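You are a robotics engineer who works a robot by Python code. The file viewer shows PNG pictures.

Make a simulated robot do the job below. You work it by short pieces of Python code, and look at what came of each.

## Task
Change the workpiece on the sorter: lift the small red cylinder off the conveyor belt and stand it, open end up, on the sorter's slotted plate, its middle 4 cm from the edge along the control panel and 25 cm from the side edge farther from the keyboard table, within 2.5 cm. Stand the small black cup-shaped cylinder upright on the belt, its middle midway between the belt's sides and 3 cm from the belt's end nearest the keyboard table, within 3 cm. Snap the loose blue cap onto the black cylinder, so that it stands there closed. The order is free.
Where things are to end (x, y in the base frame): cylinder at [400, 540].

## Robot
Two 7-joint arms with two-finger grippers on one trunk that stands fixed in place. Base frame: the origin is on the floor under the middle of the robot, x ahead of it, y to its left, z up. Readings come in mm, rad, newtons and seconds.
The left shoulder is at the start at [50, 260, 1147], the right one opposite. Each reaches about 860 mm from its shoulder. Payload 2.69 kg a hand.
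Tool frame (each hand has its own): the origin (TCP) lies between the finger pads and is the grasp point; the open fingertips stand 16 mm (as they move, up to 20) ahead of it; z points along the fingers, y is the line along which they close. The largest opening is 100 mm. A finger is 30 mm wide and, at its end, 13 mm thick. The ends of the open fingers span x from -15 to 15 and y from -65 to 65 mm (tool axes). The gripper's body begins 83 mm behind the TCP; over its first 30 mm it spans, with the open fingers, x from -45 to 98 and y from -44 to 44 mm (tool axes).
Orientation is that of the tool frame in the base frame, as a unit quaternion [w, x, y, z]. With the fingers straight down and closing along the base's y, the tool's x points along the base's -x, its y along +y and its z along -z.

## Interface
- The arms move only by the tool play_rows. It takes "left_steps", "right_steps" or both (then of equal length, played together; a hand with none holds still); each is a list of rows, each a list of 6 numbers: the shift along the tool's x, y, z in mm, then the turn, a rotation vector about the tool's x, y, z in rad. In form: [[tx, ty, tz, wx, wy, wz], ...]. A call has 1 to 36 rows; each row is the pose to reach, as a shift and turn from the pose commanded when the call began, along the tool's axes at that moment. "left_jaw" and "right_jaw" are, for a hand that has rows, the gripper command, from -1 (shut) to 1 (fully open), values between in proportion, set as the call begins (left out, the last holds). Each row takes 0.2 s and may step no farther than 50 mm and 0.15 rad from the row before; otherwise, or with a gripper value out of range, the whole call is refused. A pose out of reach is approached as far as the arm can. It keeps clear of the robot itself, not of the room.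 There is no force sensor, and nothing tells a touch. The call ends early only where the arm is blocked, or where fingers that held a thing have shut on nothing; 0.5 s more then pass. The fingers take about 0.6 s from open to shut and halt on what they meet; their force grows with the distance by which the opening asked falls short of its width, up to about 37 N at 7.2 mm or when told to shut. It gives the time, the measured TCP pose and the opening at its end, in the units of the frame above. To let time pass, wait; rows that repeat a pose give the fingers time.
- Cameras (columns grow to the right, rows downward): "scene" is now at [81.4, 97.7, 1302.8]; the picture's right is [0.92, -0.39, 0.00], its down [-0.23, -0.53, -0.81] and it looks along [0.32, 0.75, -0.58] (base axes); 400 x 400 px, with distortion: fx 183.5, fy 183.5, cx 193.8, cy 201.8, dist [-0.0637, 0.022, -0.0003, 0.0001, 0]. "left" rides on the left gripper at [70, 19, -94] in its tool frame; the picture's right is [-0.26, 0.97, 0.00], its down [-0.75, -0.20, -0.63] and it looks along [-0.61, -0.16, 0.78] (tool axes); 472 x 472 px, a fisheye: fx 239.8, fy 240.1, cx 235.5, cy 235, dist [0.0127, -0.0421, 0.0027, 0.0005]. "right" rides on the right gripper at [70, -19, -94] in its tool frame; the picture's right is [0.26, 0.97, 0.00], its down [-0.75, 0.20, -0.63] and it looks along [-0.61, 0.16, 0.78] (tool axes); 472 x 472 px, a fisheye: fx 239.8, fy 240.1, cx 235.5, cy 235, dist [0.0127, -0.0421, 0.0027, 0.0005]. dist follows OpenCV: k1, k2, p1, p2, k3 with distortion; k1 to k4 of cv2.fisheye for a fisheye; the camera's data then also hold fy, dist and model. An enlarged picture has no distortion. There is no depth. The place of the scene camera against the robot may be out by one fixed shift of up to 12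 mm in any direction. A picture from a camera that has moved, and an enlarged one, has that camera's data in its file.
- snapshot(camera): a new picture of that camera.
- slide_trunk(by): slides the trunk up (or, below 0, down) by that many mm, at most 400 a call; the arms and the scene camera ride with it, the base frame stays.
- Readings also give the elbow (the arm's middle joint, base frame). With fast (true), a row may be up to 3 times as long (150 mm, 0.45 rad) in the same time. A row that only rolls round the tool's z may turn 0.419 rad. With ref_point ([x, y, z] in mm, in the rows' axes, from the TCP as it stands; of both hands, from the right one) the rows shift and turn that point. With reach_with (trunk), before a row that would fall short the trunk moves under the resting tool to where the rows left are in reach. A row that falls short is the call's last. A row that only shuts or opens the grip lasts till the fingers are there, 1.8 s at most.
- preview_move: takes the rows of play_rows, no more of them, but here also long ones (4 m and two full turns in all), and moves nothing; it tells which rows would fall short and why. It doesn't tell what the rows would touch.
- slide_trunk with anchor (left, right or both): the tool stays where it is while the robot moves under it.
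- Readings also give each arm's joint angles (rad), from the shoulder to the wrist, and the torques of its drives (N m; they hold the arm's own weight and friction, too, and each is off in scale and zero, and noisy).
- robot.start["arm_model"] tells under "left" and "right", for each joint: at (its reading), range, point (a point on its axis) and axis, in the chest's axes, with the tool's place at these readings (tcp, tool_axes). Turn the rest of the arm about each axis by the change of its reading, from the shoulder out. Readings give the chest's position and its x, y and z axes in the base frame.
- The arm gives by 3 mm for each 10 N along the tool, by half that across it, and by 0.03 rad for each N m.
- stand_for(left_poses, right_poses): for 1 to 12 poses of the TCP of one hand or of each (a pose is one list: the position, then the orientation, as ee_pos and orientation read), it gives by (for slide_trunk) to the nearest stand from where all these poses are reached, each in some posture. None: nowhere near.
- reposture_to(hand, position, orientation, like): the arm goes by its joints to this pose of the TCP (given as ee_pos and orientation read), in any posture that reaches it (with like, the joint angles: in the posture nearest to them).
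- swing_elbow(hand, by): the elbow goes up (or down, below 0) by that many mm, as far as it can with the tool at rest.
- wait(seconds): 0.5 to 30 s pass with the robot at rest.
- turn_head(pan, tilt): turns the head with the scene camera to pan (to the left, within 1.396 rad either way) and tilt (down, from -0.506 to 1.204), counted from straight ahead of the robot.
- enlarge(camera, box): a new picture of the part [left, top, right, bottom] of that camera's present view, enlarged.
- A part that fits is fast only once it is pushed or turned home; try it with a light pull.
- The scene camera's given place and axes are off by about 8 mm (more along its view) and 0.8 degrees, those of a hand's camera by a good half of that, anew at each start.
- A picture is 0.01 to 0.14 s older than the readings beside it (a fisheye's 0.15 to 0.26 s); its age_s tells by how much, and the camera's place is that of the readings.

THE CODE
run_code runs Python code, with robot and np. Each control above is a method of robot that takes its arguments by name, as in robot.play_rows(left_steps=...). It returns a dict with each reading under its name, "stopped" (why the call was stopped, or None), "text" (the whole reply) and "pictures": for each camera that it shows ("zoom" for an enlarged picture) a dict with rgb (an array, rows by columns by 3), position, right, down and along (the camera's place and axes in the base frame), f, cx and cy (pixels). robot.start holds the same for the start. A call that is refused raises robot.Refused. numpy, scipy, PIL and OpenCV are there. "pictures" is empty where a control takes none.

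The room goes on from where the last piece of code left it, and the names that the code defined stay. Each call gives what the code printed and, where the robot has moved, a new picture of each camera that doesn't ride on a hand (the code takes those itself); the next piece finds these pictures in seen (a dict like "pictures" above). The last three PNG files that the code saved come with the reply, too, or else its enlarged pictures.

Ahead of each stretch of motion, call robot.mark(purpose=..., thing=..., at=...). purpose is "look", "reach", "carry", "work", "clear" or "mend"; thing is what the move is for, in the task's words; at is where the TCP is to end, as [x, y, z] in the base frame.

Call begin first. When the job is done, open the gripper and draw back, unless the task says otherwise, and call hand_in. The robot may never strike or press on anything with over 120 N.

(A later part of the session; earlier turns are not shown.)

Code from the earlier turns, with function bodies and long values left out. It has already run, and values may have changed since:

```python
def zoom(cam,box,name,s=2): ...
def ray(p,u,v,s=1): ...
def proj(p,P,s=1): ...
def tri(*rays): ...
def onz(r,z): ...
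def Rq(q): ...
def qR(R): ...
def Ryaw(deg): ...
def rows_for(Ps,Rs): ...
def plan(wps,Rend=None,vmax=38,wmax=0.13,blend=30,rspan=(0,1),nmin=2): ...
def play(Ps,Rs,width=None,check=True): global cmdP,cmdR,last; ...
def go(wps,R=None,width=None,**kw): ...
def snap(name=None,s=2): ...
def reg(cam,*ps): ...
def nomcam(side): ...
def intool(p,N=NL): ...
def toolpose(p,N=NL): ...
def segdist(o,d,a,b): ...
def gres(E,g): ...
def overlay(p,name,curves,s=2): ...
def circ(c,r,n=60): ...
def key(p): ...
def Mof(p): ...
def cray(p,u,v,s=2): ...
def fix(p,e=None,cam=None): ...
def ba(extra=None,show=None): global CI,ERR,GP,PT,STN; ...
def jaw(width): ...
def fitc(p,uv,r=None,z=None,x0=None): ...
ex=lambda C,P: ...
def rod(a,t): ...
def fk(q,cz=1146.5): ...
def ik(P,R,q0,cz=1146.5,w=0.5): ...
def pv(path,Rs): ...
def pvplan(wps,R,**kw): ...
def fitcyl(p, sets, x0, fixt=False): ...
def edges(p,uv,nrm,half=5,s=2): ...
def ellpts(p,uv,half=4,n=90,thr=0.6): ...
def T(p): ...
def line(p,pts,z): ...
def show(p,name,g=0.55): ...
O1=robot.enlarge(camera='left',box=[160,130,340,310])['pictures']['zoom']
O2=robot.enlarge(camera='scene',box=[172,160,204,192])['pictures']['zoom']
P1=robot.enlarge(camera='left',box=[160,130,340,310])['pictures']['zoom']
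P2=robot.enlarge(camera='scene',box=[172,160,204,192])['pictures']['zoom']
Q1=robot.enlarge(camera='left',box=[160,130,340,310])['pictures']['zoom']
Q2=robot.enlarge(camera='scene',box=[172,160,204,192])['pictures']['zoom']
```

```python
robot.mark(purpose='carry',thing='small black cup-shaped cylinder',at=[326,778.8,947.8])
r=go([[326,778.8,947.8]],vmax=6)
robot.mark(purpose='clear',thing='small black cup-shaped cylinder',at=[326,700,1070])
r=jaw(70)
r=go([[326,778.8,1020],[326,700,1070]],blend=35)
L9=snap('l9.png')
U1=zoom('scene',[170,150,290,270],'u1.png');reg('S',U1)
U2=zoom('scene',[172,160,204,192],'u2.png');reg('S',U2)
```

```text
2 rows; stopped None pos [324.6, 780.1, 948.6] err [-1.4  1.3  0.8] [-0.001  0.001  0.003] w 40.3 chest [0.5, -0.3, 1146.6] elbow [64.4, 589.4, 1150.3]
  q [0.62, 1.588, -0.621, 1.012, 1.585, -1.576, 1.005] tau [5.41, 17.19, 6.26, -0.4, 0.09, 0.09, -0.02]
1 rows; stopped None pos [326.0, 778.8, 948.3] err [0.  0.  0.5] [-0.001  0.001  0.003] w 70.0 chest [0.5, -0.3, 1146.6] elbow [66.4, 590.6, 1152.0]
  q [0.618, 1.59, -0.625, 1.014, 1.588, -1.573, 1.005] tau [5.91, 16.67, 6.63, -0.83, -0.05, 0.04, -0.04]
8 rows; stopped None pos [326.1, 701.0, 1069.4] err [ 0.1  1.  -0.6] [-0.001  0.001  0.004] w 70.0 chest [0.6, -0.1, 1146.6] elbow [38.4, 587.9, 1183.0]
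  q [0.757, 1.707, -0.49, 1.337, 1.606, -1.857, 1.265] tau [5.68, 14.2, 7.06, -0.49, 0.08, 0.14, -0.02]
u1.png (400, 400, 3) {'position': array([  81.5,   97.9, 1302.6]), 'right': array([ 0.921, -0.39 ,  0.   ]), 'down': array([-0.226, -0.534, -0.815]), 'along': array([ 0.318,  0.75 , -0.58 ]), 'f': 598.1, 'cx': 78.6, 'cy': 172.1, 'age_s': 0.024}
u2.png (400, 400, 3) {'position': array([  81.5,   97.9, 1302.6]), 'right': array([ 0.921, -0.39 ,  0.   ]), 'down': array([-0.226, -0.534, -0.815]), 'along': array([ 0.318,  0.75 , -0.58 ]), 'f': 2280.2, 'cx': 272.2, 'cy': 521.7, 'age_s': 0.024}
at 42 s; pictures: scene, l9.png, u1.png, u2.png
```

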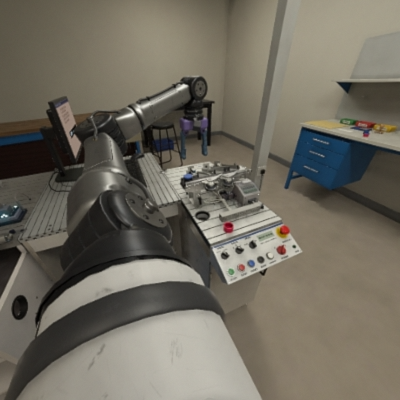

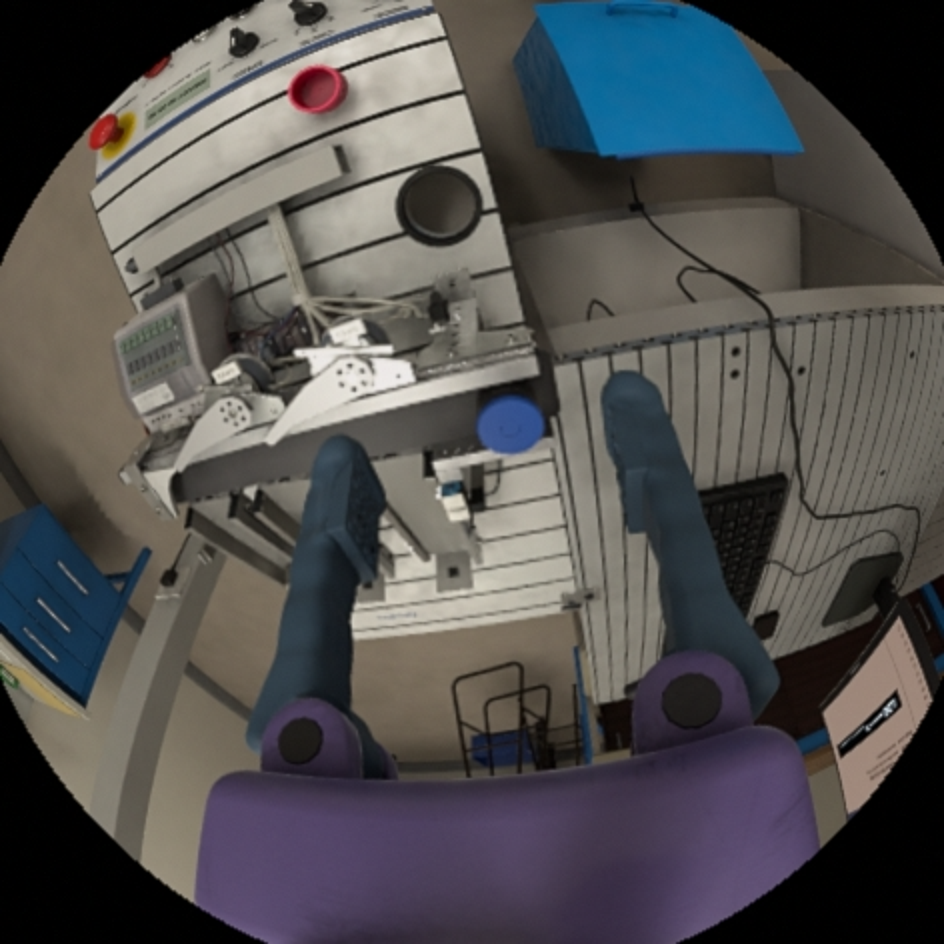

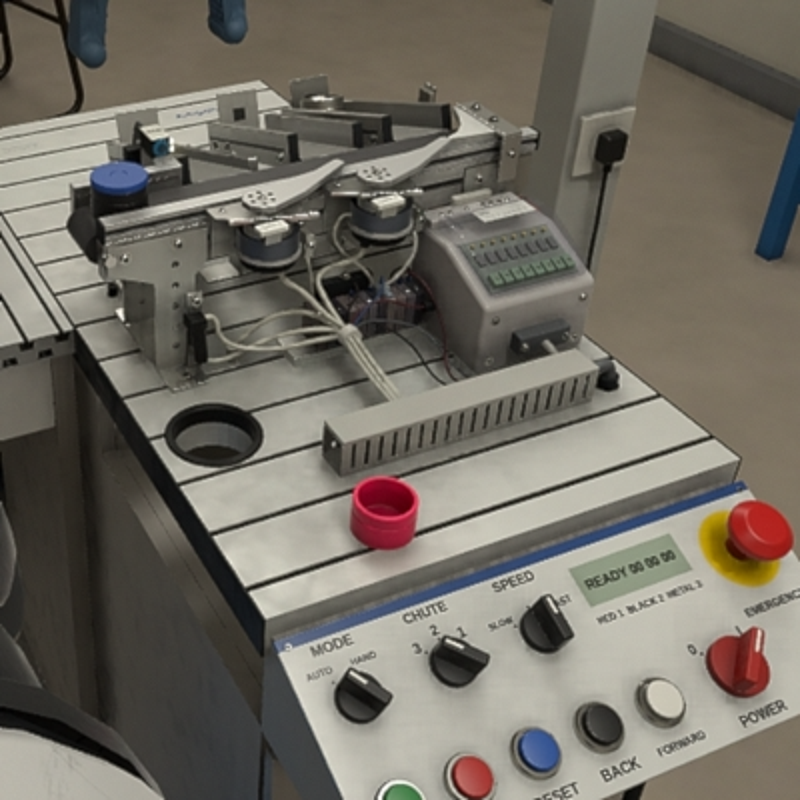

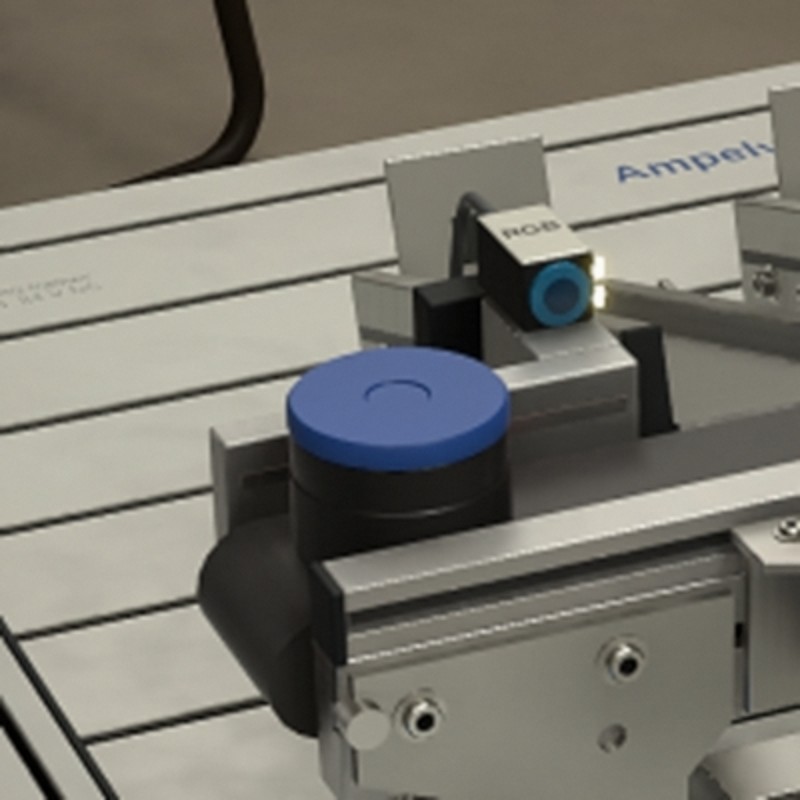

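```python
red,e=tri(ray(fix(L9),315,90,2),ray(fix(U1),385,497,2));print('red rim',red,e,'from panel edge',red[1]-PT['near'][1],'from far side',PT['far'][0]+1.5-red[0])
blk,e=tri(ray(fix(L9),511,427,2),ray(fix(U2),398,397,2));print('cap top',blk,e,'from belt end',blk[0]-292.3,'off the belt middle',blk[1]-780.1)
```

```text
red rim [400.324 538.49  812.937] [0.9, 0.9] from panel edge 37.26751684793214 from far side 250.6594454349236
cap top [325.166 775.767 934.846] [0.6, 0.6] from belt end 32.865827178649965 off the belt middle -4.333313966774654
at 42 s; pictures: none, as the robot has not moved
```

Request:
hand_in()

```text
Handed in.
```

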